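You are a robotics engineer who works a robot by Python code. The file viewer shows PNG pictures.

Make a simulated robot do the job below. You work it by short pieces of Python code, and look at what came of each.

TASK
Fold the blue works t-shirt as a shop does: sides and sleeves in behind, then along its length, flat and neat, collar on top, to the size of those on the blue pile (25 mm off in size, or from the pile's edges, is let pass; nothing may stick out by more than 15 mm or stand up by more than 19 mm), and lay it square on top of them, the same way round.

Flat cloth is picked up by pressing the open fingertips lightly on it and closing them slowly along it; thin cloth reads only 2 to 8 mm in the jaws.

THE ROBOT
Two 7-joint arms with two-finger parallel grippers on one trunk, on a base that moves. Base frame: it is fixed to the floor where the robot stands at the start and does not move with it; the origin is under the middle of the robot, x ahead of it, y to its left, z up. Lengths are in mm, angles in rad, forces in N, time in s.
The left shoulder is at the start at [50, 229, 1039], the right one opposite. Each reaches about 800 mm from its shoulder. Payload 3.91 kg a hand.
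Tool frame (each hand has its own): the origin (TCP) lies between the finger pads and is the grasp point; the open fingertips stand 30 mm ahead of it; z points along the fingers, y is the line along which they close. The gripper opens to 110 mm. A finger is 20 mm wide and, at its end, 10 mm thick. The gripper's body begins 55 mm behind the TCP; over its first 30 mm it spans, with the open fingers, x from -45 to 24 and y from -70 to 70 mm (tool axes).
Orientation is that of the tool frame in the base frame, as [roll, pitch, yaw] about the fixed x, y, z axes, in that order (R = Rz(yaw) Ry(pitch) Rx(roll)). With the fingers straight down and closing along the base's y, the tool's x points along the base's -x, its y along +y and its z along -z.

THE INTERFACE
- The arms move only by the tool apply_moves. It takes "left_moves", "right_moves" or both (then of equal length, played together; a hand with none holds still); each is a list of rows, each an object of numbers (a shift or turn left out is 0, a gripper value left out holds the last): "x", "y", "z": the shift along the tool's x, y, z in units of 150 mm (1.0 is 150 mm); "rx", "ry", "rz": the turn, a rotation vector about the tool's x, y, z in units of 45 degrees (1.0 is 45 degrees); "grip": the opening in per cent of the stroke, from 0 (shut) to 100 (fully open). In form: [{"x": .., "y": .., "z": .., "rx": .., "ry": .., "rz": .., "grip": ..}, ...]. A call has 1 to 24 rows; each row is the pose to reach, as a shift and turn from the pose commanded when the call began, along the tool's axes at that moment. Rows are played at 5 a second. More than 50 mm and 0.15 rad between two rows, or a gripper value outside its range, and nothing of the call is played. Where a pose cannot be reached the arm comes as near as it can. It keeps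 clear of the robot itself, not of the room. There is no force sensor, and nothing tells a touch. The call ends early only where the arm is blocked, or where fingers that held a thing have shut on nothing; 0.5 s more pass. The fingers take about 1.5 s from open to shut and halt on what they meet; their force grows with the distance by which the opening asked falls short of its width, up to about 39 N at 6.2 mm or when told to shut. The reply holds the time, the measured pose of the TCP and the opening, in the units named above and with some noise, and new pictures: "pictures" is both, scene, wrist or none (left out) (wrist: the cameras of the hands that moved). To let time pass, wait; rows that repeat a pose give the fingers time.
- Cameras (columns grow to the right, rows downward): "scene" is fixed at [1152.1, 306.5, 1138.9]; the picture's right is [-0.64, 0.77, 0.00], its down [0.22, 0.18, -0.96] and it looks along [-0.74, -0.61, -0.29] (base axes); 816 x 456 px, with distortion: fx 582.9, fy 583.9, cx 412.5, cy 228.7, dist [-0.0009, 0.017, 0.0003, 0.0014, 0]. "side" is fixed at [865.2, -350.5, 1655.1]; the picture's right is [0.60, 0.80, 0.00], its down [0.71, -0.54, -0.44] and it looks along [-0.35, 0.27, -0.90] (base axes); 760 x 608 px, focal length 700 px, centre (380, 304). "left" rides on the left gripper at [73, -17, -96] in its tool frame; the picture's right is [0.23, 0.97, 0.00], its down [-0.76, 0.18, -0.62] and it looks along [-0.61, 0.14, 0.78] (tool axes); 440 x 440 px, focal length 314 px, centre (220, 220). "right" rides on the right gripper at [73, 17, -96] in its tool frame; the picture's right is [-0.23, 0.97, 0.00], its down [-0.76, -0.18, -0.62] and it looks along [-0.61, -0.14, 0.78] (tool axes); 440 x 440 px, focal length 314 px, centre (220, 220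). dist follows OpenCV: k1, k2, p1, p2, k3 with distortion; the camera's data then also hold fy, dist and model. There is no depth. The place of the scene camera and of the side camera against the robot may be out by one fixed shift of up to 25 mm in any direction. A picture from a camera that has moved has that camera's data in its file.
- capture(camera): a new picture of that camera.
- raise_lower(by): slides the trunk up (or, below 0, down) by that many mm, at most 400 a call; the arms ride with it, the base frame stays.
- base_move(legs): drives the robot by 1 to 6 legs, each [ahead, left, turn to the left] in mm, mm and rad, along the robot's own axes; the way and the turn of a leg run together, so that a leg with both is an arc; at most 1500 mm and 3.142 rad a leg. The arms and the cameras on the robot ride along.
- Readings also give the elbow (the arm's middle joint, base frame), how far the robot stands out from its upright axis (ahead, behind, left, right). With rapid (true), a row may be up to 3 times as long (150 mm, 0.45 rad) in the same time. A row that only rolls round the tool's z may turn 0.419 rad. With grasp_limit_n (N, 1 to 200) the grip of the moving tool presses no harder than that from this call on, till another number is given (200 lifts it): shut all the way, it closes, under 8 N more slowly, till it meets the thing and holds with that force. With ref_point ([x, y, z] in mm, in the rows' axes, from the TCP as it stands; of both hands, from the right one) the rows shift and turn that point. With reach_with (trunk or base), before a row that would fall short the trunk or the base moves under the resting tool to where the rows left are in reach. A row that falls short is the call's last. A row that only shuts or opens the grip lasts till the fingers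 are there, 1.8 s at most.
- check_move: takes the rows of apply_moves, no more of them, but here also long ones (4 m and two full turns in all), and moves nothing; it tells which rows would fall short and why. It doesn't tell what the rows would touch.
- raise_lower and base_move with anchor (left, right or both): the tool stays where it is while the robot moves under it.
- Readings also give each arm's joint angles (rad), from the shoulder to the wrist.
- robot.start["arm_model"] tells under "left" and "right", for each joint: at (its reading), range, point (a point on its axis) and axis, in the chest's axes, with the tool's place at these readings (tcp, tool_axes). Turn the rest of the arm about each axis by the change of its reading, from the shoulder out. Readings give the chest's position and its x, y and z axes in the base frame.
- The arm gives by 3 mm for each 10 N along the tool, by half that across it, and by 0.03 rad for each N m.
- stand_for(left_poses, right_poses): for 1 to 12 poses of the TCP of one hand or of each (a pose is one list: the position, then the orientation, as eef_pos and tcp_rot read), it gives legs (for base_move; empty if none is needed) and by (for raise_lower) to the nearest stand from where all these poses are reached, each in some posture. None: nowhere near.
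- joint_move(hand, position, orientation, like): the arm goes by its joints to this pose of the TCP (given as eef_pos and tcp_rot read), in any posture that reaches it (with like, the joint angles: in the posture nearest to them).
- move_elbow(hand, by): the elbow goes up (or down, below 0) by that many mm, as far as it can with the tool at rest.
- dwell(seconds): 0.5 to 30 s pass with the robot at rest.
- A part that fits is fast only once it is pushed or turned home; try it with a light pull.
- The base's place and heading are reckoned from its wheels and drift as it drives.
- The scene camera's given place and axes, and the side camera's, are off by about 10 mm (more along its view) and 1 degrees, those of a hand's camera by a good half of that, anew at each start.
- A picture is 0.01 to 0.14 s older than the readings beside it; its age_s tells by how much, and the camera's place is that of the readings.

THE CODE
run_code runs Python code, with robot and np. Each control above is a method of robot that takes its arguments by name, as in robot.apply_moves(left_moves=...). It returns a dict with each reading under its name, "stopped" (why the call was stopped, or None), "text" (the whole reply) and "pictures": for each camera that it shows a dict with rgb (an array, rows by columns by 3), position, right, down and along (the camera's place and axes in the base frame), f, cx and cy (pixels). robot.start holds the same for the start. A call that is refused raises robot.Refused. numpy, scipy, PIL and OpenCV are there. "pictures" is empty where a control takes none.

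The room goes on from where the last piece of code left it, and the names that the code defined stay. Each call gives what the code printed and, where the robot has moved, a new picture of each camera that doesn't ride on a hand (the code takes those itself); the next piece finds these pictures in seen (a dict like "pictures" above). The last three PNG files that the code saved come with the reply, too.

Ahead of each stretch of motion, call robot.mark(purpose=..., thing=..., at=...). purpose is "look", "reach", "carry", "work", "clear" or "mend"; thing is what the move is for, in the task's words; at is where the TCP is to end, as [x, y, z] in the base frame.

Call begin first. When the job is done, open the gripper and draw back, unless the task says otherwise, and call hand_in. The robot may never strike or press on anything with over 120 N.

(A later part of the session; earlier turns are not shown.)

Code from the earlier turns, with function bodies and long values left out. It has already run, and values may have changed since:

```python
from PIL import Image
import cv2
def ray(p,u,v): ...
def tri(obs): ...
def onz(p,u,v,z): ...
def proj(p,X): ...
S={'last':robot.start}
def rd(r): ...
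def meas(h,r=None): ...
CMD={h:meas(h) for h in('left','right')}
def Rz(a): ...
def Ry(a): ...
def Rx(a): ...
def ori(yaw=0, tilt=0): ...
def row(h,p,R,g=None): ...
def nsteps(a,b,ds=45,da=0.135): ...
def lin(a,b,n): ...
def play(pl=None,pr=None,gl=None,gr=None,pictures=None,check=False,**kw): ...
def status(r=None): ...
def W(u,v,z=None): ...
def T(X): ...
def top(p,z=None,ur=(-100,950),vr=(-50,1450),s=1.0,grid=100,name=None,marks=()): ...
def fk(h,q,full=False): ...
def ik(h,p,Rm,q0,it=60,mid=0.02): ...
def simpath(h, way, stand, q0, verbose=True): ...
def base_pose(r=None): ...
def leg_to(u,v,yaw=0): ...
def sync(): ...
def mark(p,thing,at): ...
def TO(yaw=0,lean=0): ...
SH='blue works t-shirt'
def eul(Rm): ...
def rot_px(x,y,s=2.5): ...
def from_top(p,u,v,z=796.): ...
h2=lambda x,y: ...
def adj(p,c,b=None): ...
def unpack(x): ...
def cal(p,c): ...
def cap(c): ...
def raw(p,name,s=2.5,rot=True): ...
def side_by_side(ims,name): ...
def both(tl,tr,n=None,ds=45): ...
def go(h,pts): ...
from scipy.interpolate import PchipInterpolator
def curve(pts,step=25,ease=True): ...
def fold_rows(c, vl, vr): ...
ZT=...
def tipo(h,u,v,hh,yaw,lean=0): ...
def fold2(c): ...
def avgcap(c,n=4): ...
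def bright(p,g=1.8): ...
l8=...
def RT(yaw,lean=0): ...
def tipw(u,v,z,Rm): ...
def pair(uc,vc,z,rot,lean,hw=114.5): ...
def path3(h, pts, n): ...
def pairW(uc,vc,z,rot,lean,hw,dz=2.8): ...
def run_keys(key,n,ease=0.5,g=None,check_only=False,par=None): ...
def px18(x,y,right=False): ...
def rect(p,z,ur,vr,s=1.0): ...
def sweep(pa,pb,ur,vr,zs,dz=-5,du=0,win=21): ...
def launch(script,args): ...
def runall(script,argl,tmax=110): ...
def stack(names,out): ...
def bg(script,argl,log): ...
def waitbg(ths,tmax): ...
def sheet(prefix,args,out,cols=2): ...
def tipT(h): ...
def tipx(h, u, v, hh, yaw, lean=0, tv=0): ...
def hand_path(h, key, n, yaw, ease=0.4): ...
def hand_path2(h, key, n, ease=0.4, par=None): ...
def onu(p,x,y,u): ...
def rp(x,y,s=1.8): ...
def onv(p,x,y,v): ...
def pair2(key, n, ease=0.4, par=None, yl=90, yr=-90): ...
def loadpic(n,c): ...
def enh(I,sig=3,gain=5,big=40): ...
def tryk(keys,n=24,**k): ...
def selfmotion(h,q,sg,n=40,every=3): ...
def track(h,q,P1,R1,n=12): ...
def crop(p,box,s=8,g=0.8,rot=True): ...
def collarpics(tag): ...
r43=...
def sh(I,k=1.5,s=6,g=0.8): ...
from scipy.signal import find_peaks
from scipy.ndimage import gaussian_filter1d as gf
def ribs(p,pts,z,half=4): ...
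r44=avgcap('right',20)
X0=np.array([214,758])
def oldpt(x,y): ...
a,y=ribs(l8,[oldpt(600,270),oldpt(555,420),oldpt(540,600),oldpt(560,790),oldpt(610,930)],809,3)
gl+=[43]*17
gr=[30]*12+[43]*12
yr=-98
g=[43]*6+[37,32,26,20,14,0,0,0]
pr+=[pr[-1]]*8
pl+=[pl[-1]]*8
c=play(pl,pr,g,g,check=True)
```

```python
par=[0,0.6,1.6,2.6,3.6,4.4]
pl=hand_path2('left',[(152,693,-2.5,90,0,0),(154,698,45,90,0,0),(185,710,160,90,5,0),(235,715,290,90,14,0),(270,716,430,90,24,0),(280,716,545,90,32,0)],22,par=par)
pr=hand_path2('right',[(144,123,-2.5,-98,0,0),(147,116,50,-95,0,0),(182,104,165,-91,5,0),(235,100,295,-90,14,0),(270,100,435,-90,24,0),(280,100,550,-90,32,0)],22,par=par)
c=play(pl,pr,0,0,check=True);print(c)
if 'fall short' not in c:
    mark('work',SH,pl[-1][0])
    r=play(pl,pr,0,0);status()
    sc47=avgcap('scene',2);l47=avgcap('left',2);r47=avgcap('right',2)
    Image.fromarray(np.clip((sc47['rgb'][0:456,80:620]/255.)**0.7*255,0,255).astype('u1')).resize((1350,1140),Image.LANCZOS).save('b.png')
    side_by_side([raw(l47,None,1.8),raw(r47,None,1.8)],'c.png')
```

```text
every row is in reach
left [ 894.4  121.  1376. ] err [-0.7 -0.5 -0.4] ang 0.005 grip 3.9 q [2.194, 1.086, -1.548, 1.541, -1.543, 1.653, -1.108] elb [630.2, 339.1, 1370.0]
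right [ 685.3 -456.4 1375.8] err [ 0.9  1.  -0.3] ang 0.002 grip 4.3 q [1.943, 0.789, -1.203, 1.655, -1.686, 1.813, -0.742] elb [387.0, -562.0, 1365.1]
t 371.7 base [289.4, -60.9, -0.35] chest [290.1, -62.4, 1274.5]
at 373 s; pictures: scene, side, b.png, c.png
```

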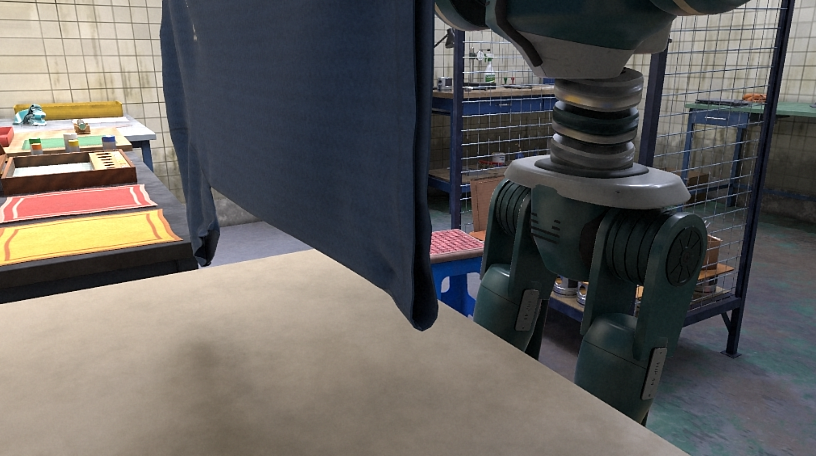

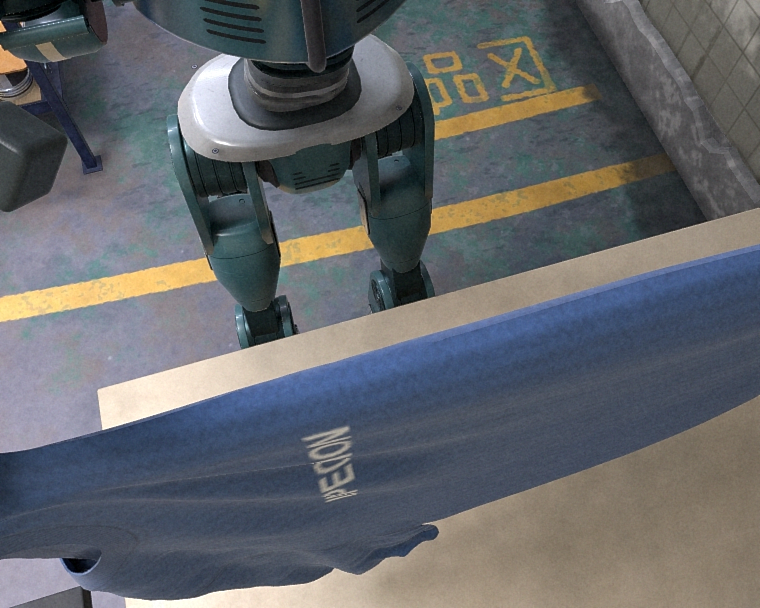

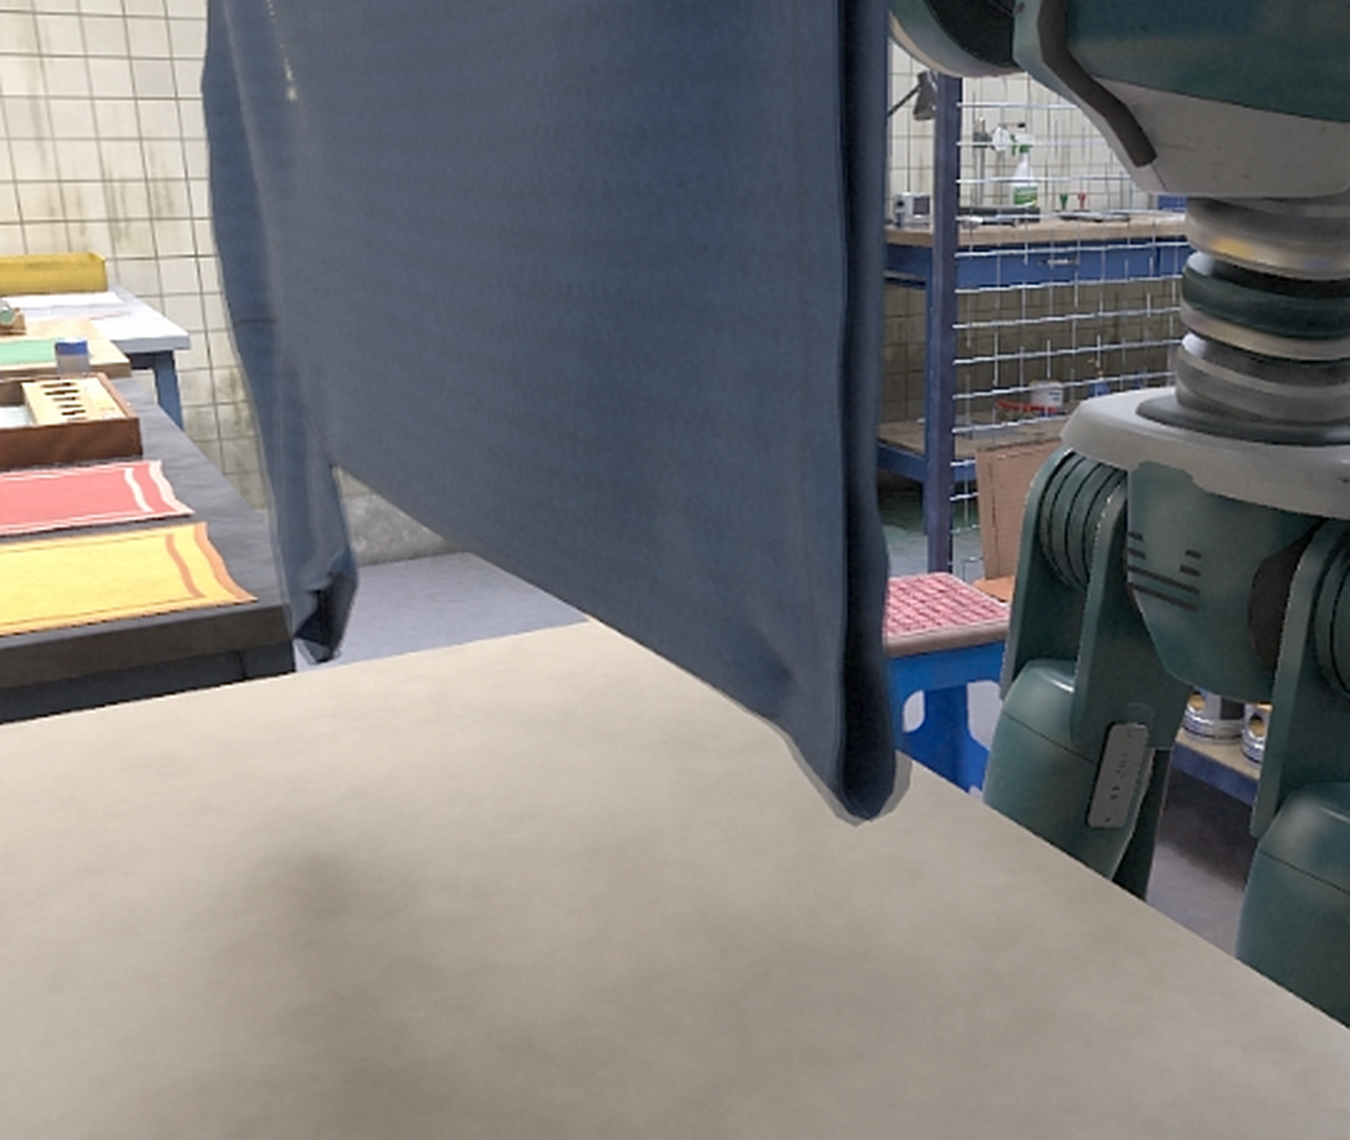

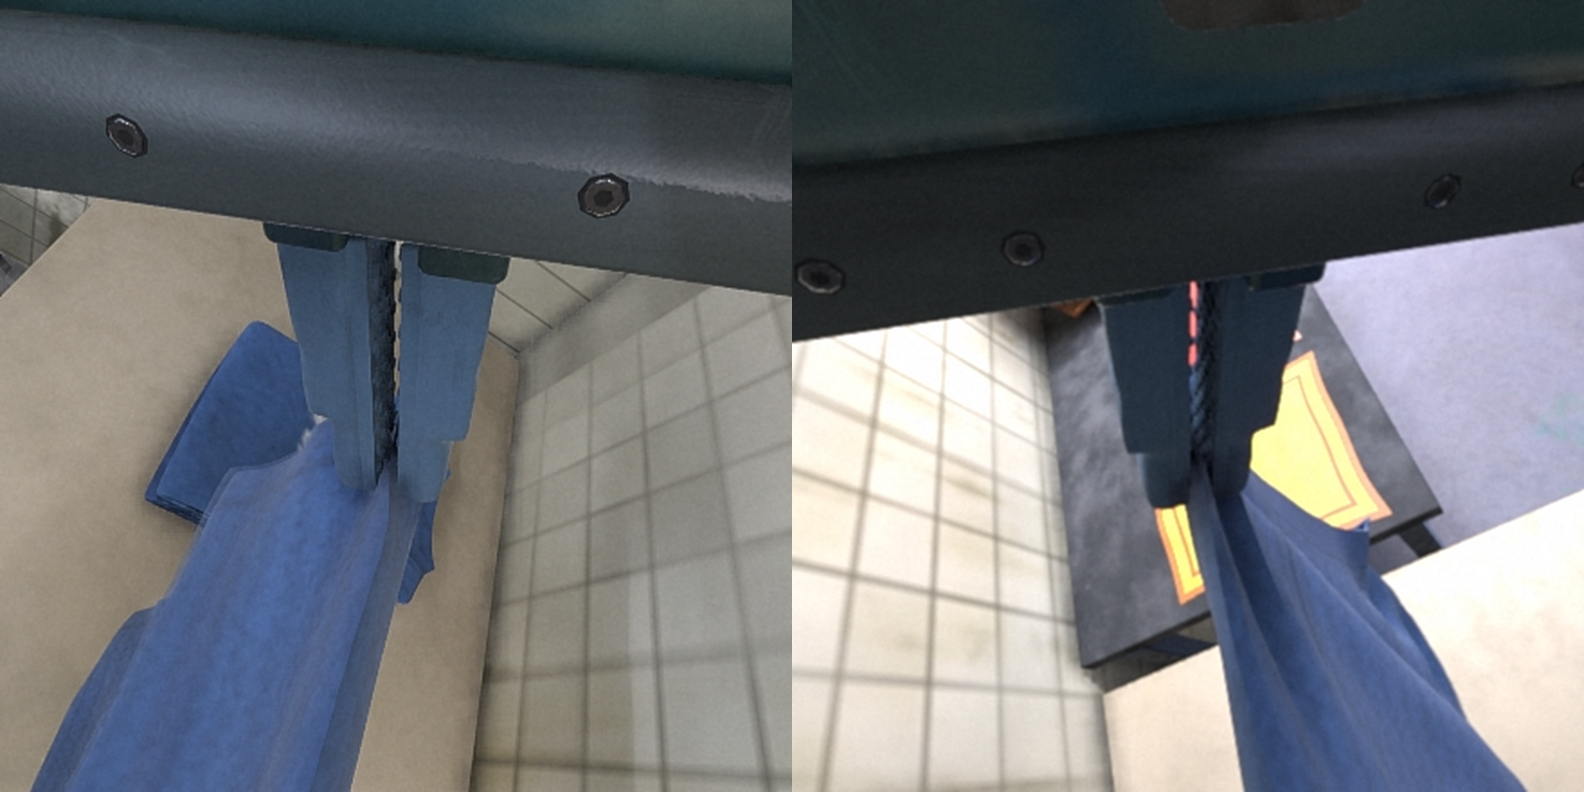

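```python
status()
```

```text
left [ 894.4  121.  1376. ] err [-0.7 -0.5 -0.4] ang 0.005 grip 3.9 q [2.194, 1.086, -1.548, 1.541, -1.543, 1.653, -1.108] elb [630.2, 339.1, 1370.0]
right [ 685.3 -456.4 1375.8] err [ 0.9  1.  -0.3] ang 0.002 grip 4.3 q [1.943, 0.789, -1.203, 1.655, -1.686, 1.813, -0.742] elb [387.0, -562.0, 1365.1]
t 371.7 base [289.4, -60.9, -0.35] chest [290.1, -62.4, 1274.5]
at 373 s; pictures: none, as the robot has not moved
```

```python
sd=avgcap('side',3);sc=avgcap('scene',3);l=avgcap('left',1);r_=avgcap('right',1)
side_by_side([raw(sd,None,1.2),raw(sc,None,1.2)],'a.png')
side_by_side([raw(l,None,1.5),raw(r_,None,1.5)],'b.png')
print(base_pose())
vl,vr=716,100
k1=[(280,547.5,32,vl,vr),(400,545,48,vl,vr),(480,540,60,vl,vr),(555,520,67,vl,vr),(562,480,67,vl,vr)]
print(tryk(k1,12))
```

```text
[289.4 -60.9  -0.3]
every row is in reach
at 373 s; pictures: scene, side, a.png, b.png
```

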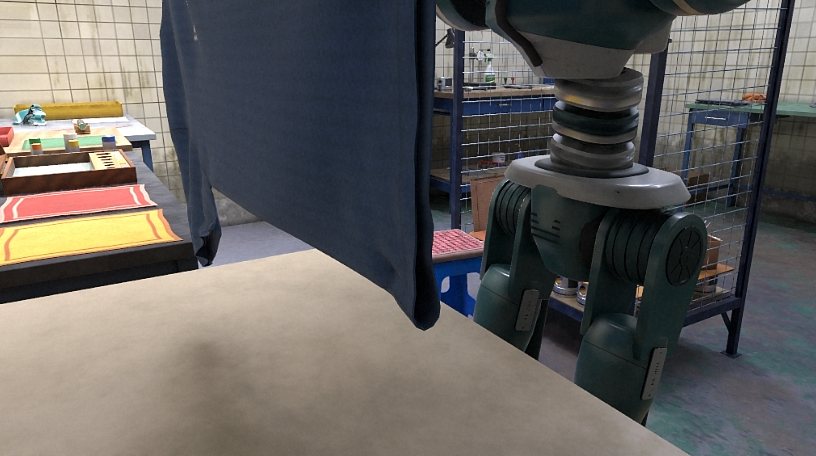

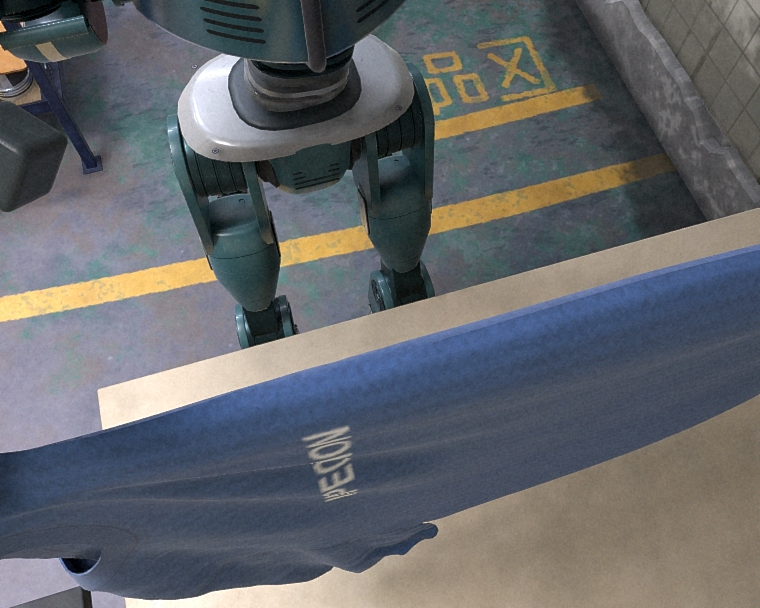

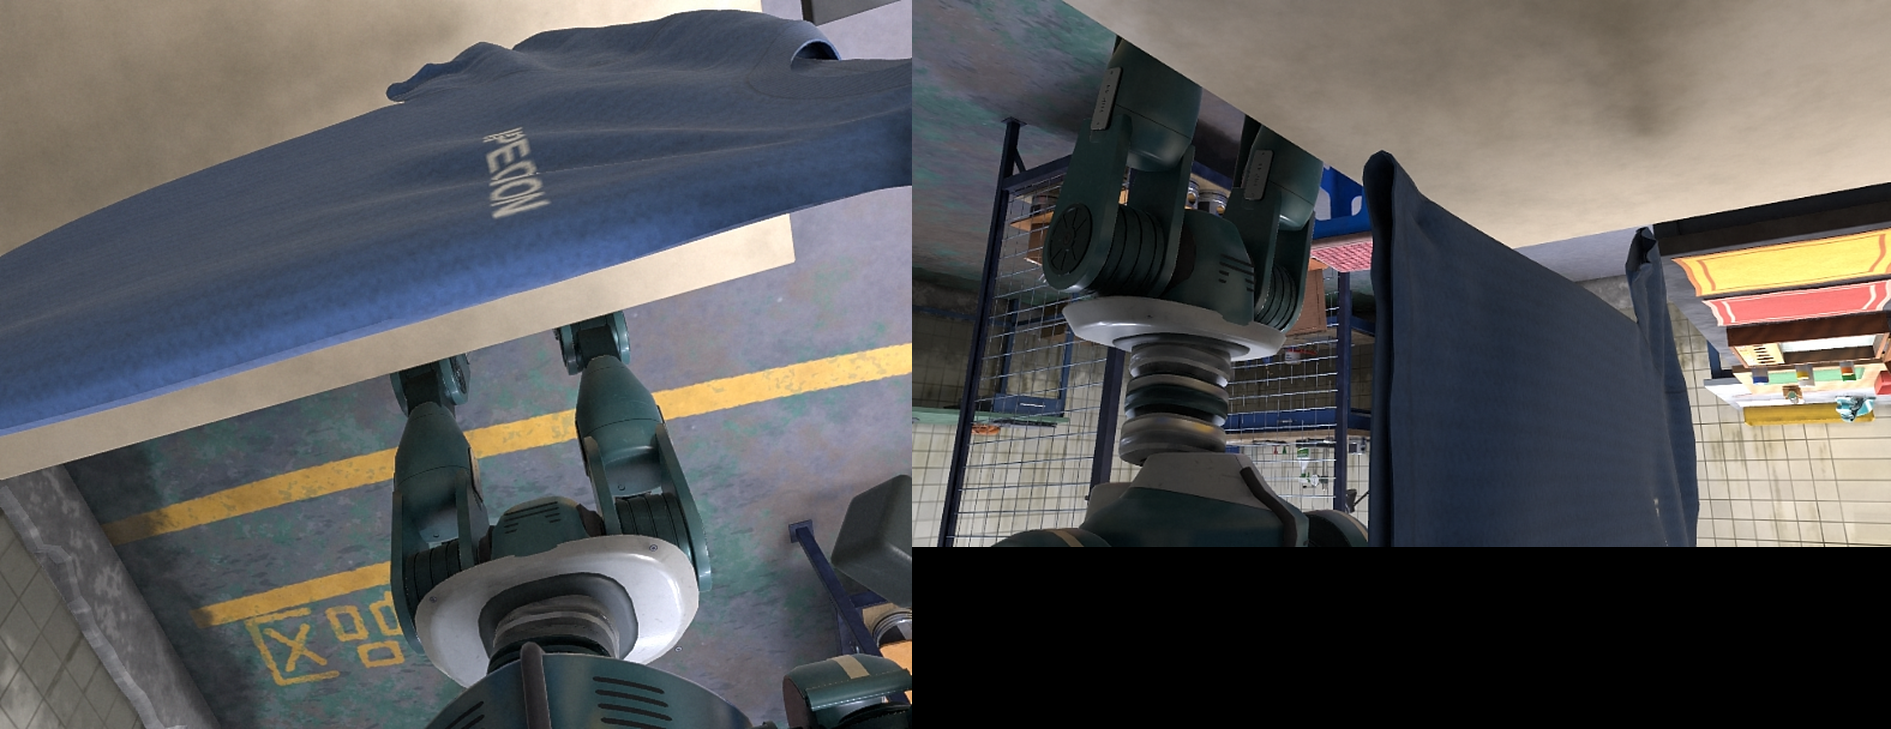

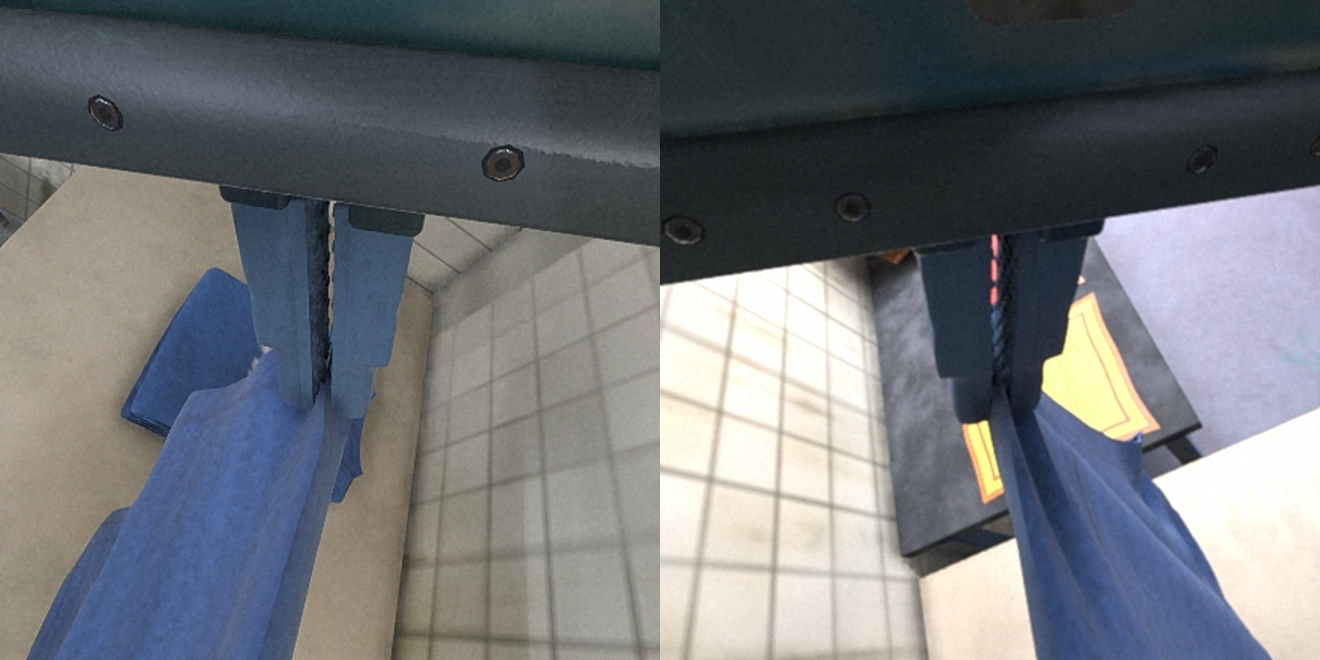

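```python
mark('carry',SH,W(60,408,850))
pl,pr=pair2(k1,16,ease=0.8)
r=play(pl,pr,0,0);status()
k2=[(562,480,67,vl,vr),(440,360,55,vl,vr),(340,262,45,vl,vr),(250,170,34,vl,vr),(170,90,26,vl,vr),(115,40,23,vl,vr)]
print(tryk(k2,24,ease=0.4))
sd=avgcap('side',2);sc=avgcap('scene',2);l=avgcap('left',1);r_=avgcap('right',1)
side_by_side([raw(l,None,1.5),raw(r_,None,1.5)],'b.png')
```

```text
left [1148.4   29.3 1294.9] err [-0.6  0.3 -0.2] ang 0.007 grip 3.5 q [1.726, 0.654, -1.531, 0.789, -1.798, 0.606, -1.333] elb [715.1, 210.1, 1316.0]
right [ 939.6 -549.4 1294.1] err [ 1.2  0.4 -0.9] ang 0.008 grip 4.3 q [1.637, 0.464, -1.344, 0.949, -2.304, 0.805, -0.901] elb [483.9, -507.2, 1298.9]
t 376.5 base [289.4, -60.9, -0.35] chest [290.2, -62.3, 1275.3]
every row is in reach
at 378 s; pictures: scene, side, b.png
```

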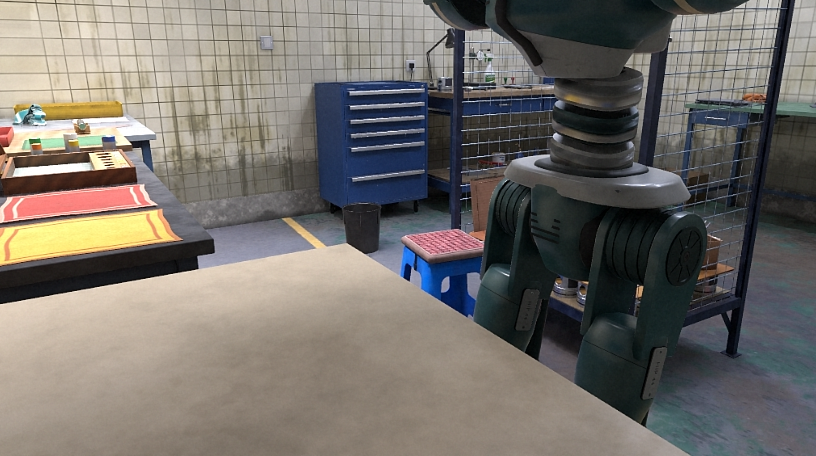

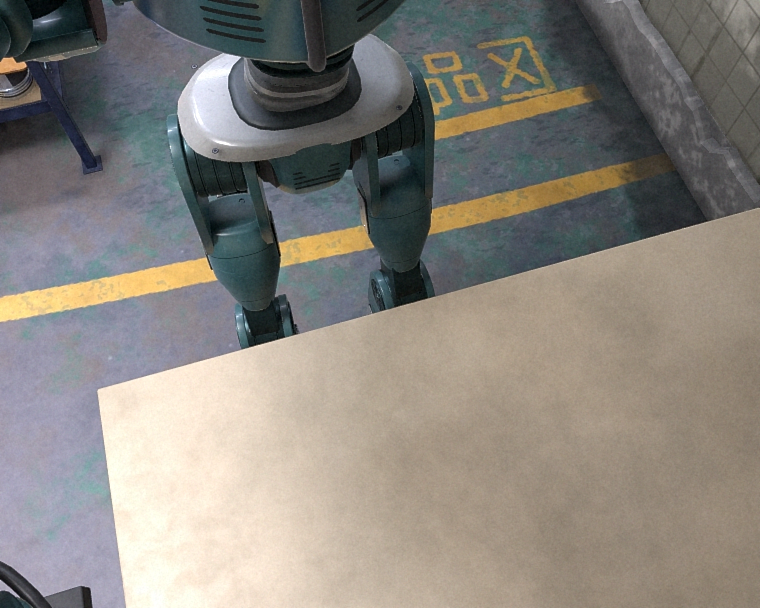

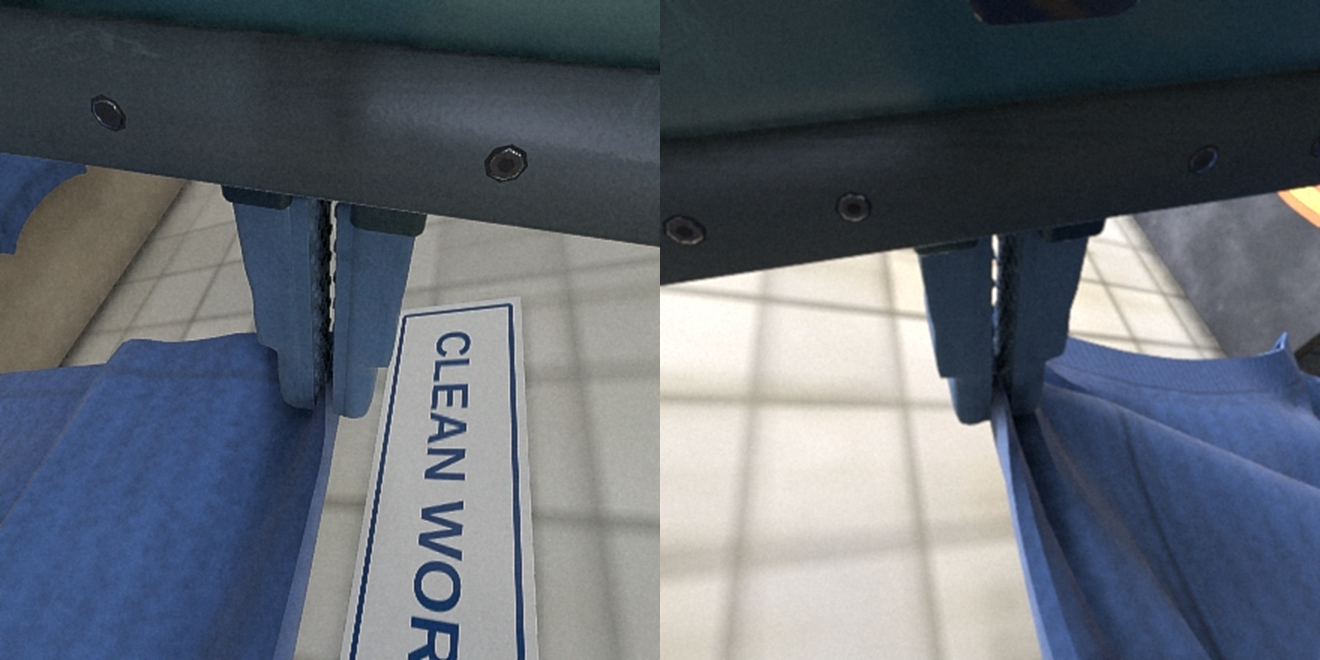

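```python
pl,pr=pair2(k2,24,ease=0.3)
r=play(pl,pr,0,0);status()
sd=avgcap('side',3);sc=avgcap('scene',3);l=avgcap('left',1);r_=avgcap('right',1)
side_by_side([raw(l,None,1.5),raw(r_,None,1.5)],'b.png')
top(sd,ZT+5,(-50,550),(-50,850),1.5,100,'a.png')
```

```text
left [743.4 176.4 870.9] err [-0.5 -0.1 -0.1] ang 0.008 grip 3.5 q [1.141, 1.435, -1.981, 2.051, -2.594, 0.66, -0.393] elb [569.0, 403.9, 1243.1]
right [ 534.5 -401.8  870.2] err [ 1.2  0.6 -0.7] ang 0.004 grip 4.3 q [0.895, 1.072, -1.717, 2.173, -2.733, 1.103, -0.117] elb [287.1, -585.0, 1169.0]
t 384.1 base [289.4, -60.9, -0.35] chest [290.1, -62.2, 1275.0]
at 385 s; pictures: scene, side, b.png, a.png
```

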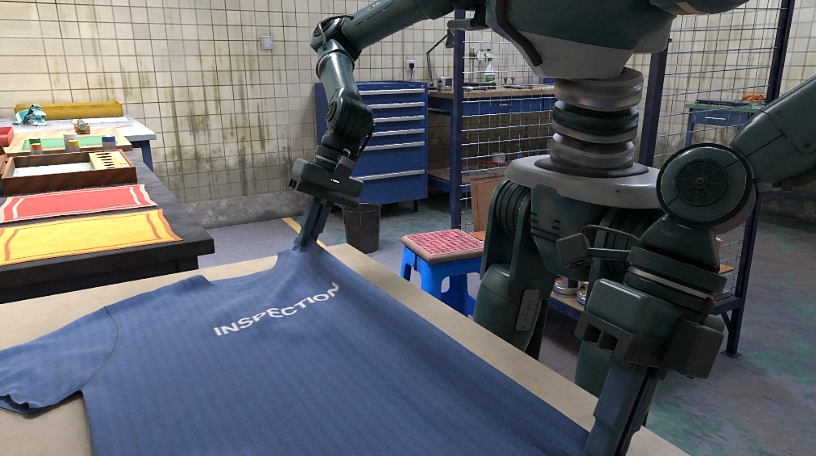

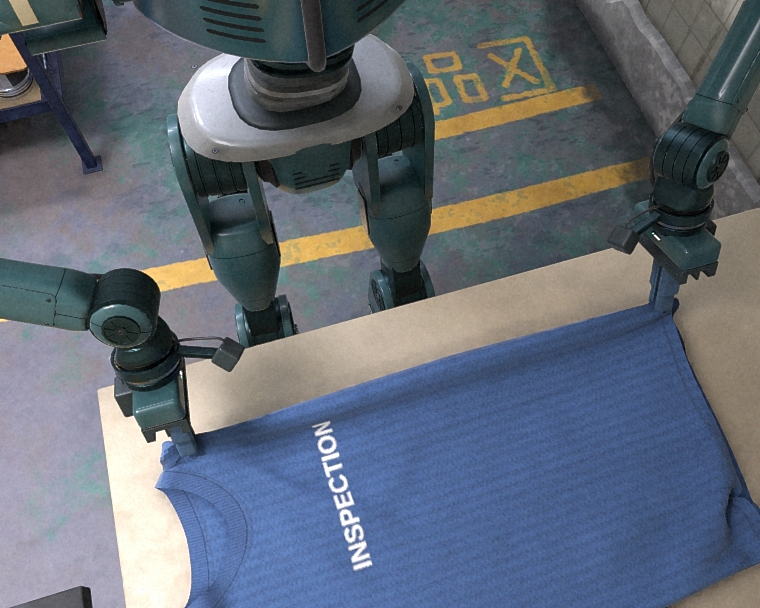

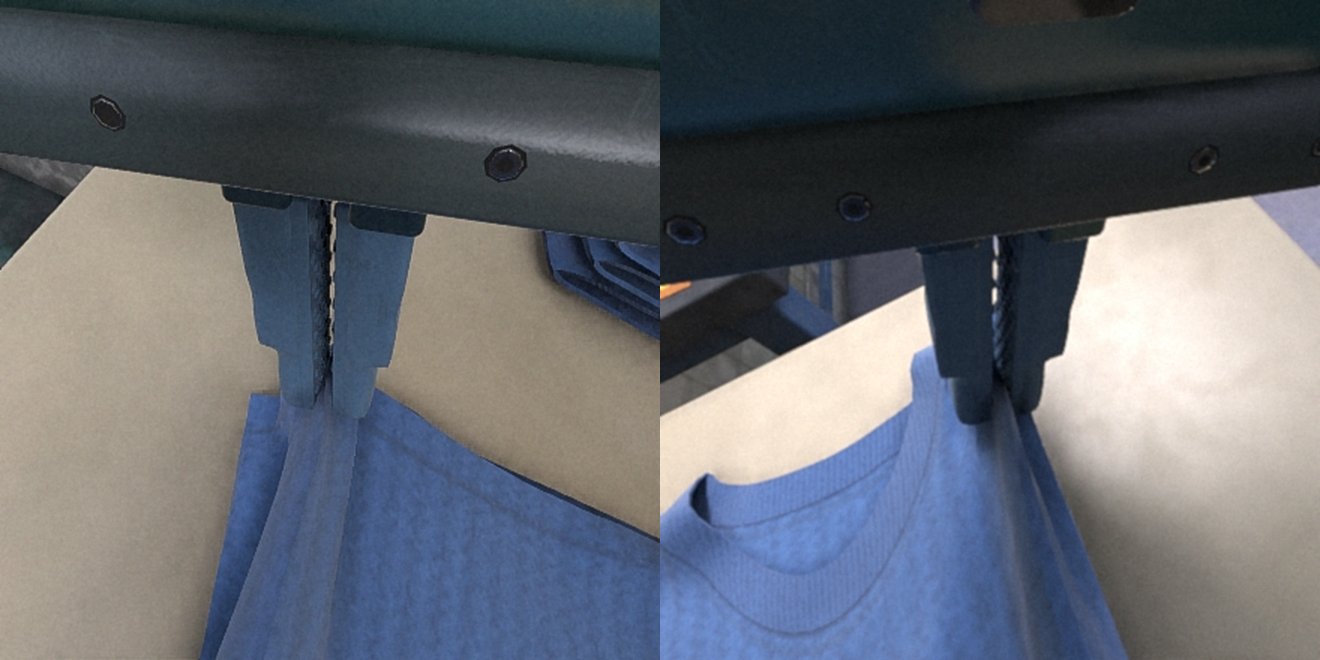

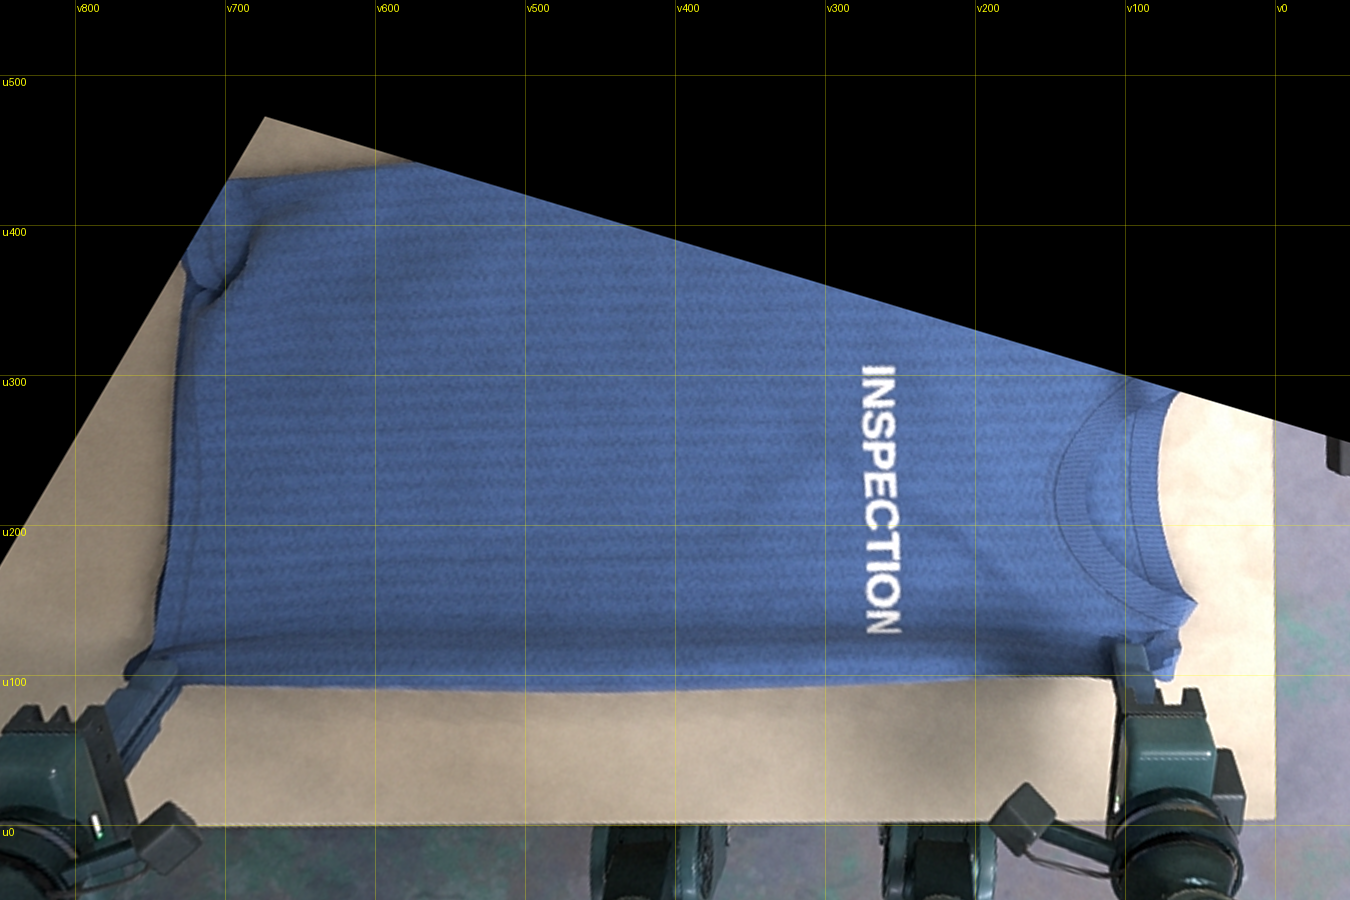

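```python
k3=[(115,40,23,vl,vr),(85,21,21,vl,vr),(62,13,20,vl,vr),(48,11,20,vl,vr)]
print(tryk(k3,9,ease=0.4))
pl,pr=pair2(k3,9,ease=0.4)
r=play(pl,pr,0,0);status()
sd=avgcap('side',3);sc=avgcap('scene',3);l=avgcap('left',1);r_=avgcap('right',1)
side_by_side([raw(l,None,1.5),raw(r_,None,1.5)],'b.png')
top(sd,ZT+5,(-50,550),(-50,850),1.5,100,'a.png')
```

```text
every row is in reach
left [682.4 198.8 842.2] err [ 0.1 -0.1 -0.4] ang 0.006 grip 3.5 q [1.002, 1.48, -2.026, 2.1, -2.805, 0.627, -0.234] elb [553.2, 411.9, 1243.1]
right [ 475.2 -381.1  842.9] err [ 3.5 -1.2  0.4] ang 0.014 grip 4.3 q [0.66, 1.107, -1.646, 2.227, -2.854, 1.126, -0.096] elb [255.0, -578.9, 1151.0]
t 387.1 base [289.4, -60.9, -0.35] chest [290.1, -62.2, 1275.3]
at 387 s; pictures: scene, side, b.png, a.png
```

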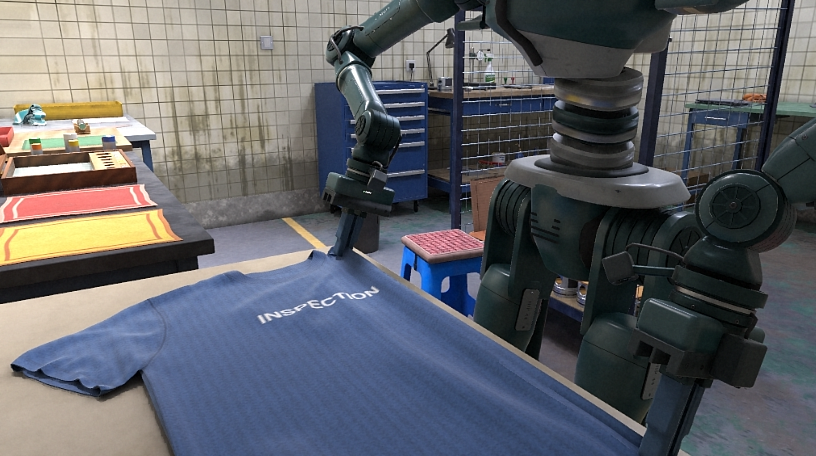

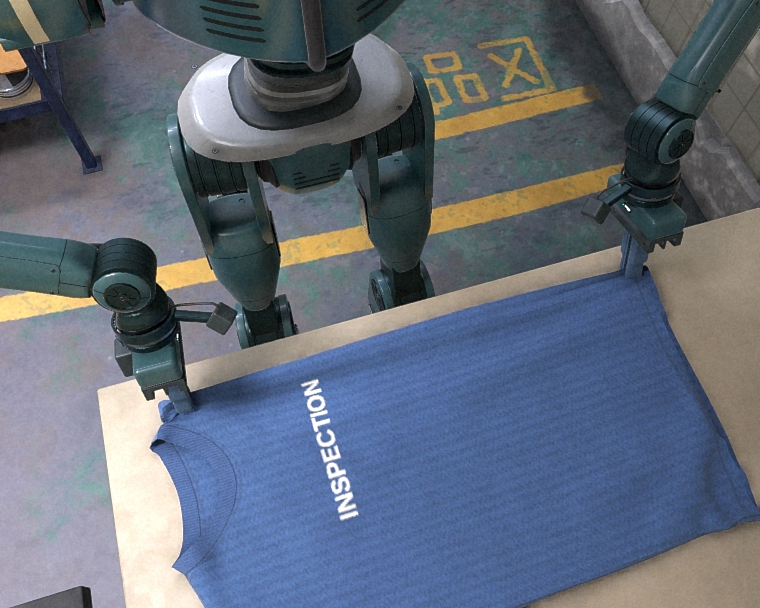

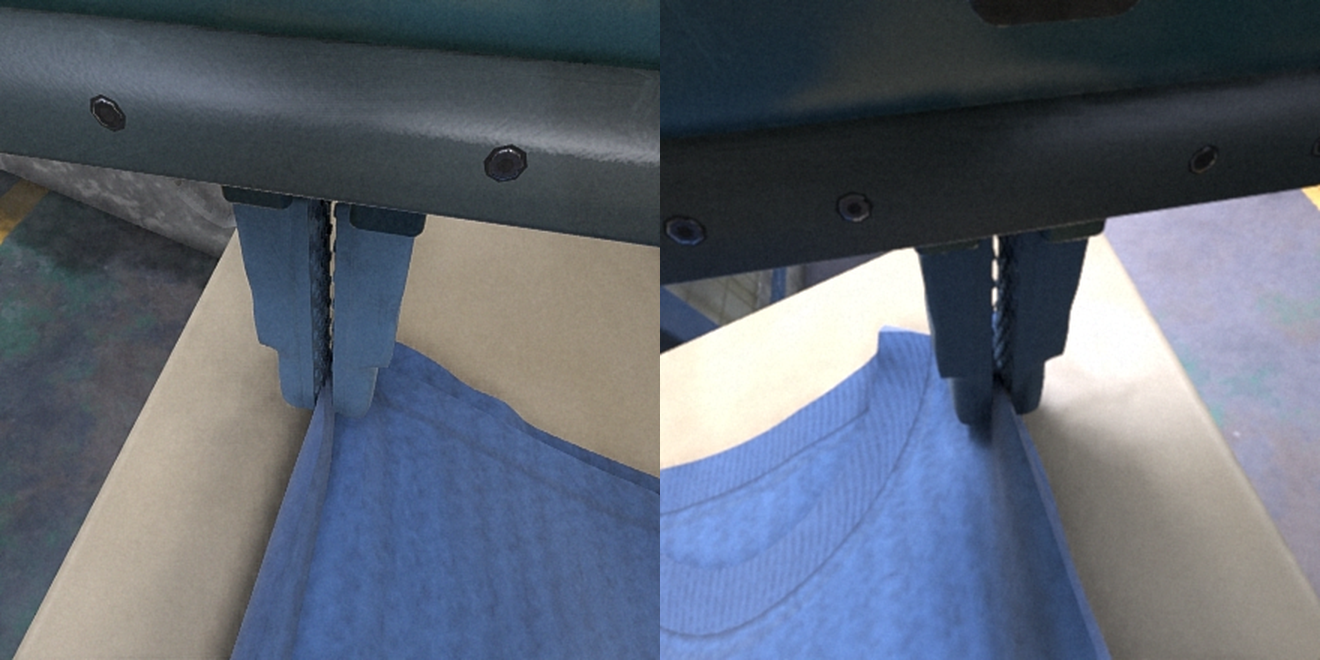

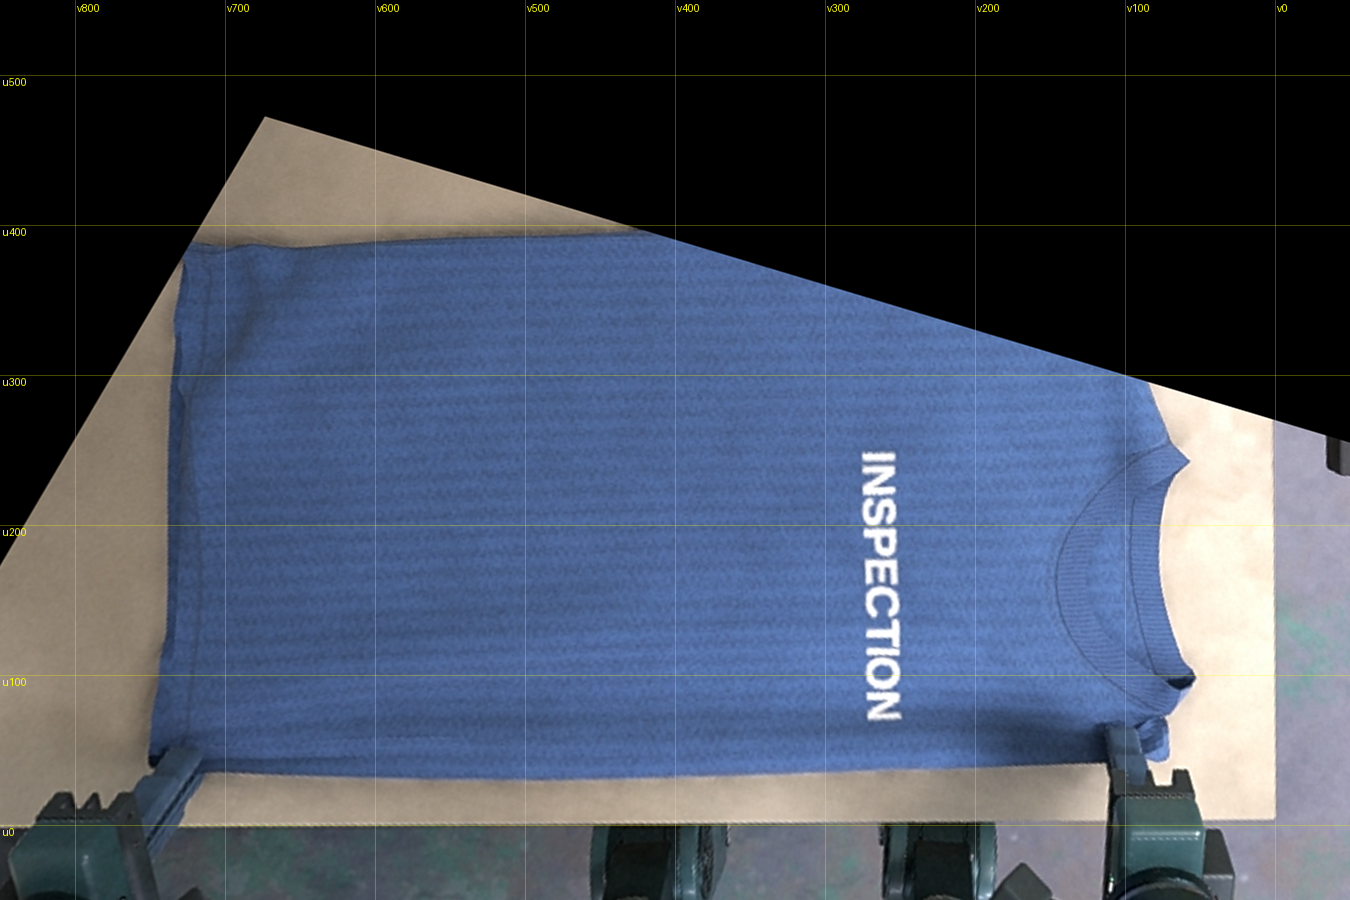

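```python
mark('clear',SH,W(120,408,950))
ks=[(48,11,20,vl,vr),(48,11,20,vl-1,vr+1)]
pl,pr=pair2(ks,2,par=[0,1])
pl2,pr2=pair2([(48,11,20,vl-1,vr+1),(45,20,19,vl-1,vr+1),(48,50,16,vl-1,vr+1),(75,100,12,vl,vr),(130,135,8,vl,vr)],9,ease=0.6)
PL=[pl[0],pl[1],pl[1],pl[1]]+pl2;PR=[pr[0],pr[1],pr[1],pr[1]]+pr2
G=[0,13,20,24]+[24,24,24,28,34,40,43,43,43]
print(play(PL,PR,G,G,check=True))
r=play(PL,PR,G,G);status()
sd=avgcap('side',5);sc=avgcap('scene',5);l=avgcap('left',2);r_=avgcap('right',2)
side_by_side([raw(l,None,1.5),raw(r_,None,1.5)],'b.png')
top(sd,ZT+5,(-50,550),(-50,850),1.5,100,'a.png')
```

```text
every row is in reach
left [765.4 169.  968.2] err [0.3 0.2 0.1] ang 0.006 grip 47.6 q [1.395, 1.454, -1.798, 2.058, -1.874, 1.117, -0.894] elb [571.9, 403.9, 1261.0]
right [ 555.4 -409.3  967.6] err [ 1.   0.8 -0.4] ang 0.004 grip 46.8 q [1.059, 1.079, -1.431, 2.189, -2.077, 1.393, -0.442] elb [303.0, -592.0, 1198.1]
t 395.3 base [289.4, -60.9, -0.35] chest [289.8, -62.2, 1275.3]
at 395 s; pictures: scene, side, b.png, a.png
```

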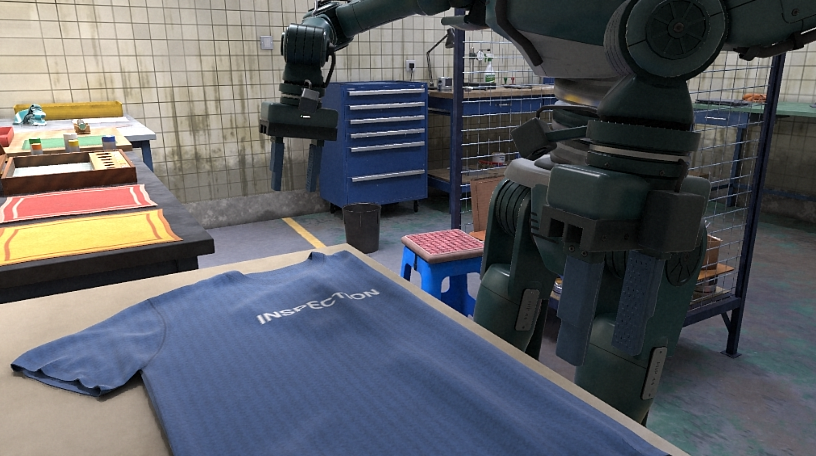

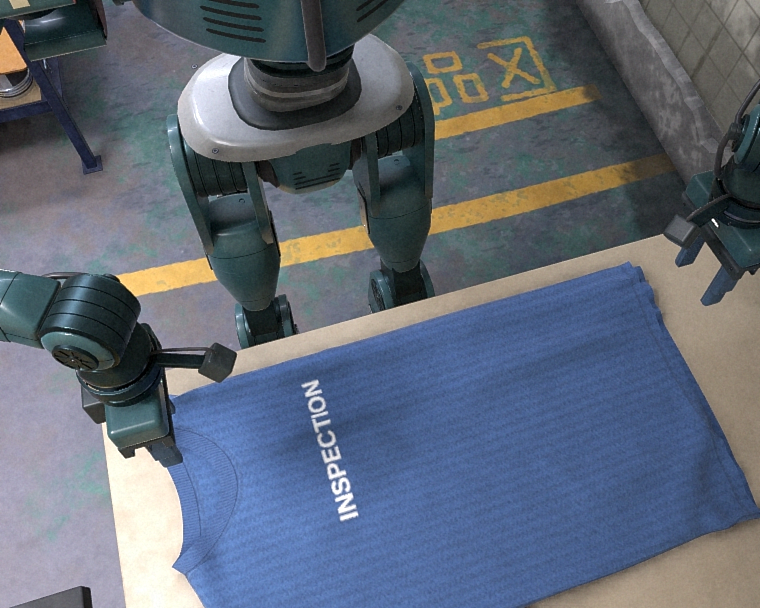

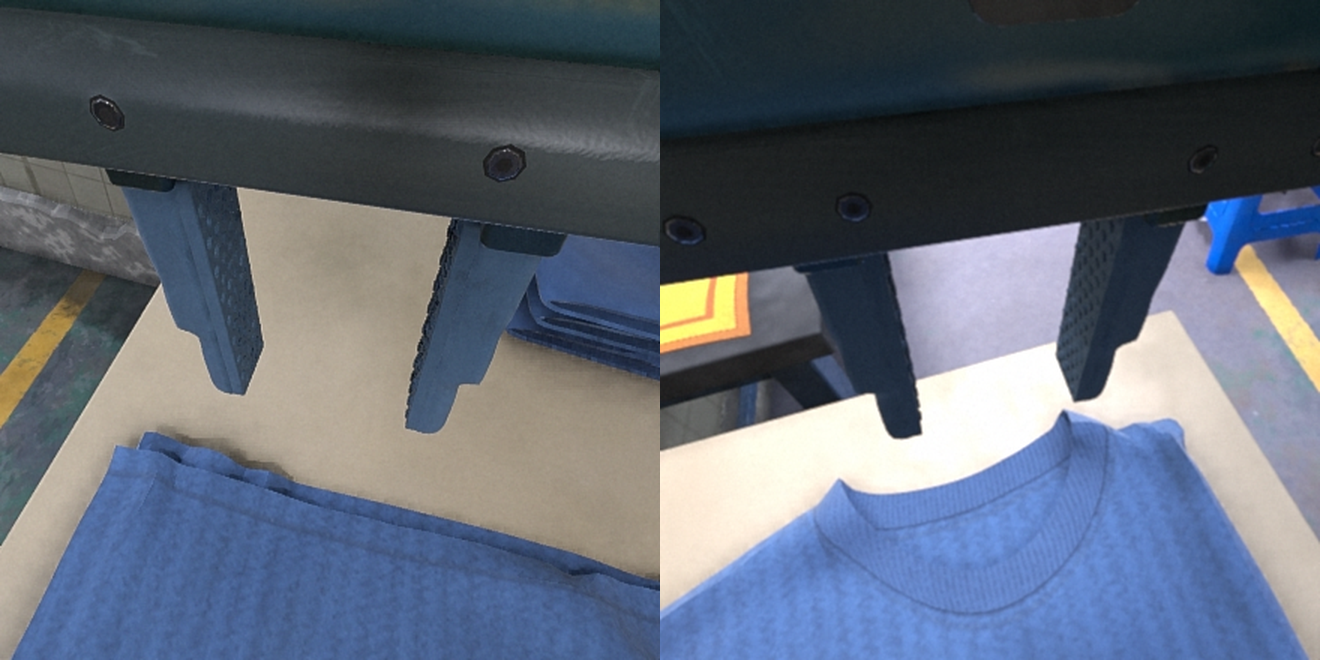

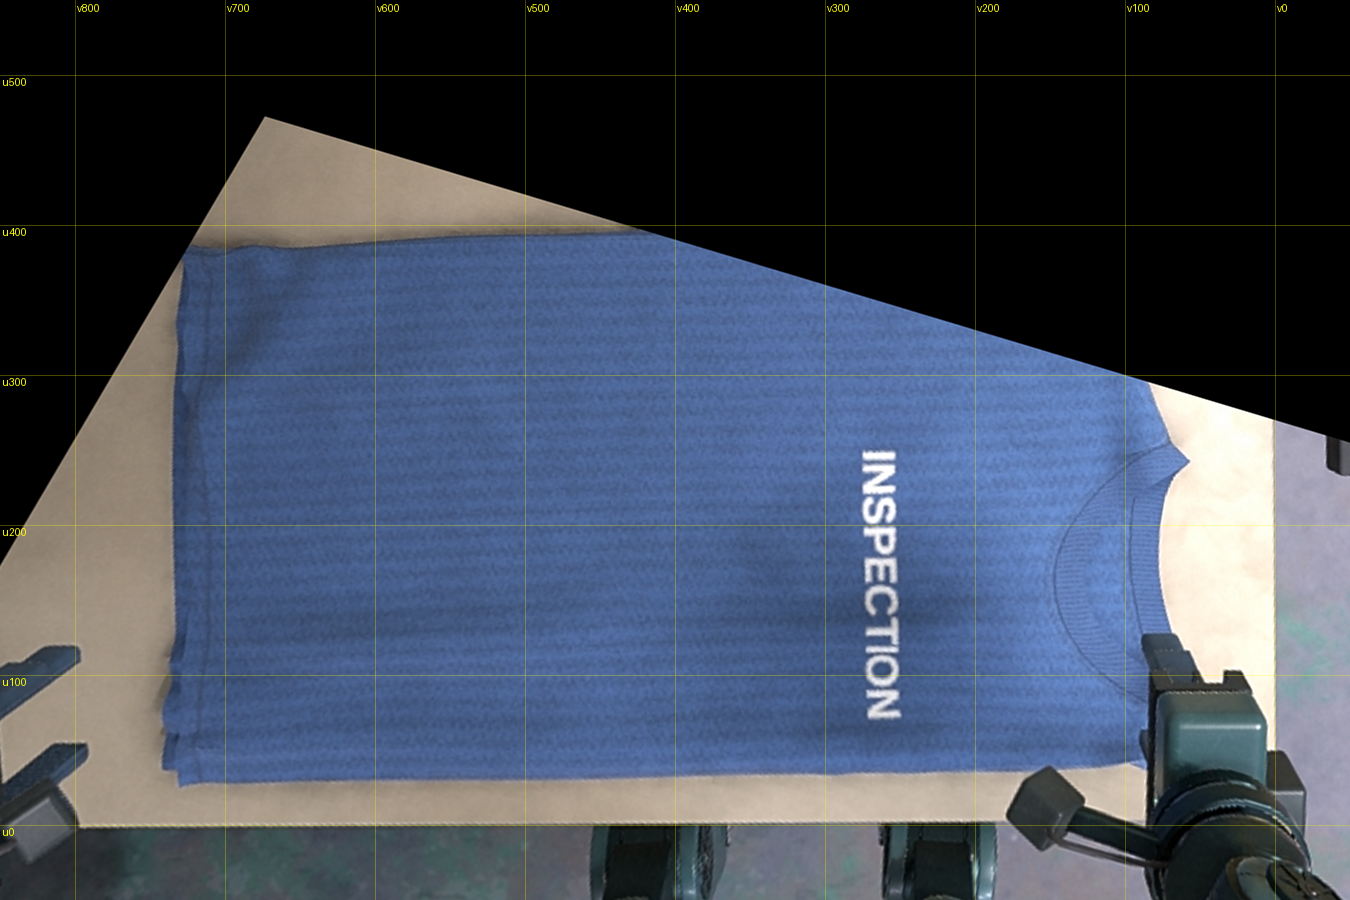

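```python
status()
sd=avgcap('side',5);sc=avgcap('scene',5);l=avgcap('left',2);r_=avgcap('right',2)
S['afterB']=(sd,sc,l,r_)
a=top(r_,ZT+8,(0,420),(0,260),2.4,50)
b=top(l,ZT+6,(0,420),(600,860),2.4,50)
side_by_side([b,a],'a.png')
Image.fromarray(np.clip((sc['rgb'][225:456,0:480]/255.)**0.75*255,0,255).astype('u1')).resize((1680,808),Image.LANCZOS).save('b.png')
top(sc,ZT+6,(-20,640),(0,600),1.6,50,'c.png')
```

```text
left [765.4 169.  968.2] err [0.3 0.2 0.1] ang 0.006 grip 47.6 q [1.395, 1.454, -1.798, 2.058, -1.874, 1.117, -0.894] elb [571.9, 403.9, 1261.0]
right [ 555.4 -409.3  967.6] err [ 1.   0.8 -0.4] ang 0.004 grip 46.8 q [1.059, 1.079, -1.431, 2.189, -2.077, 1.393, -0.442] elb [303.0, -592.0, 1198.1]
t 395.3 base [289.4, -60.9, -0.35] chest [289.8, -62.2, 1275.3]
at 395 s; pictures: a.png, b.png, c.png
```

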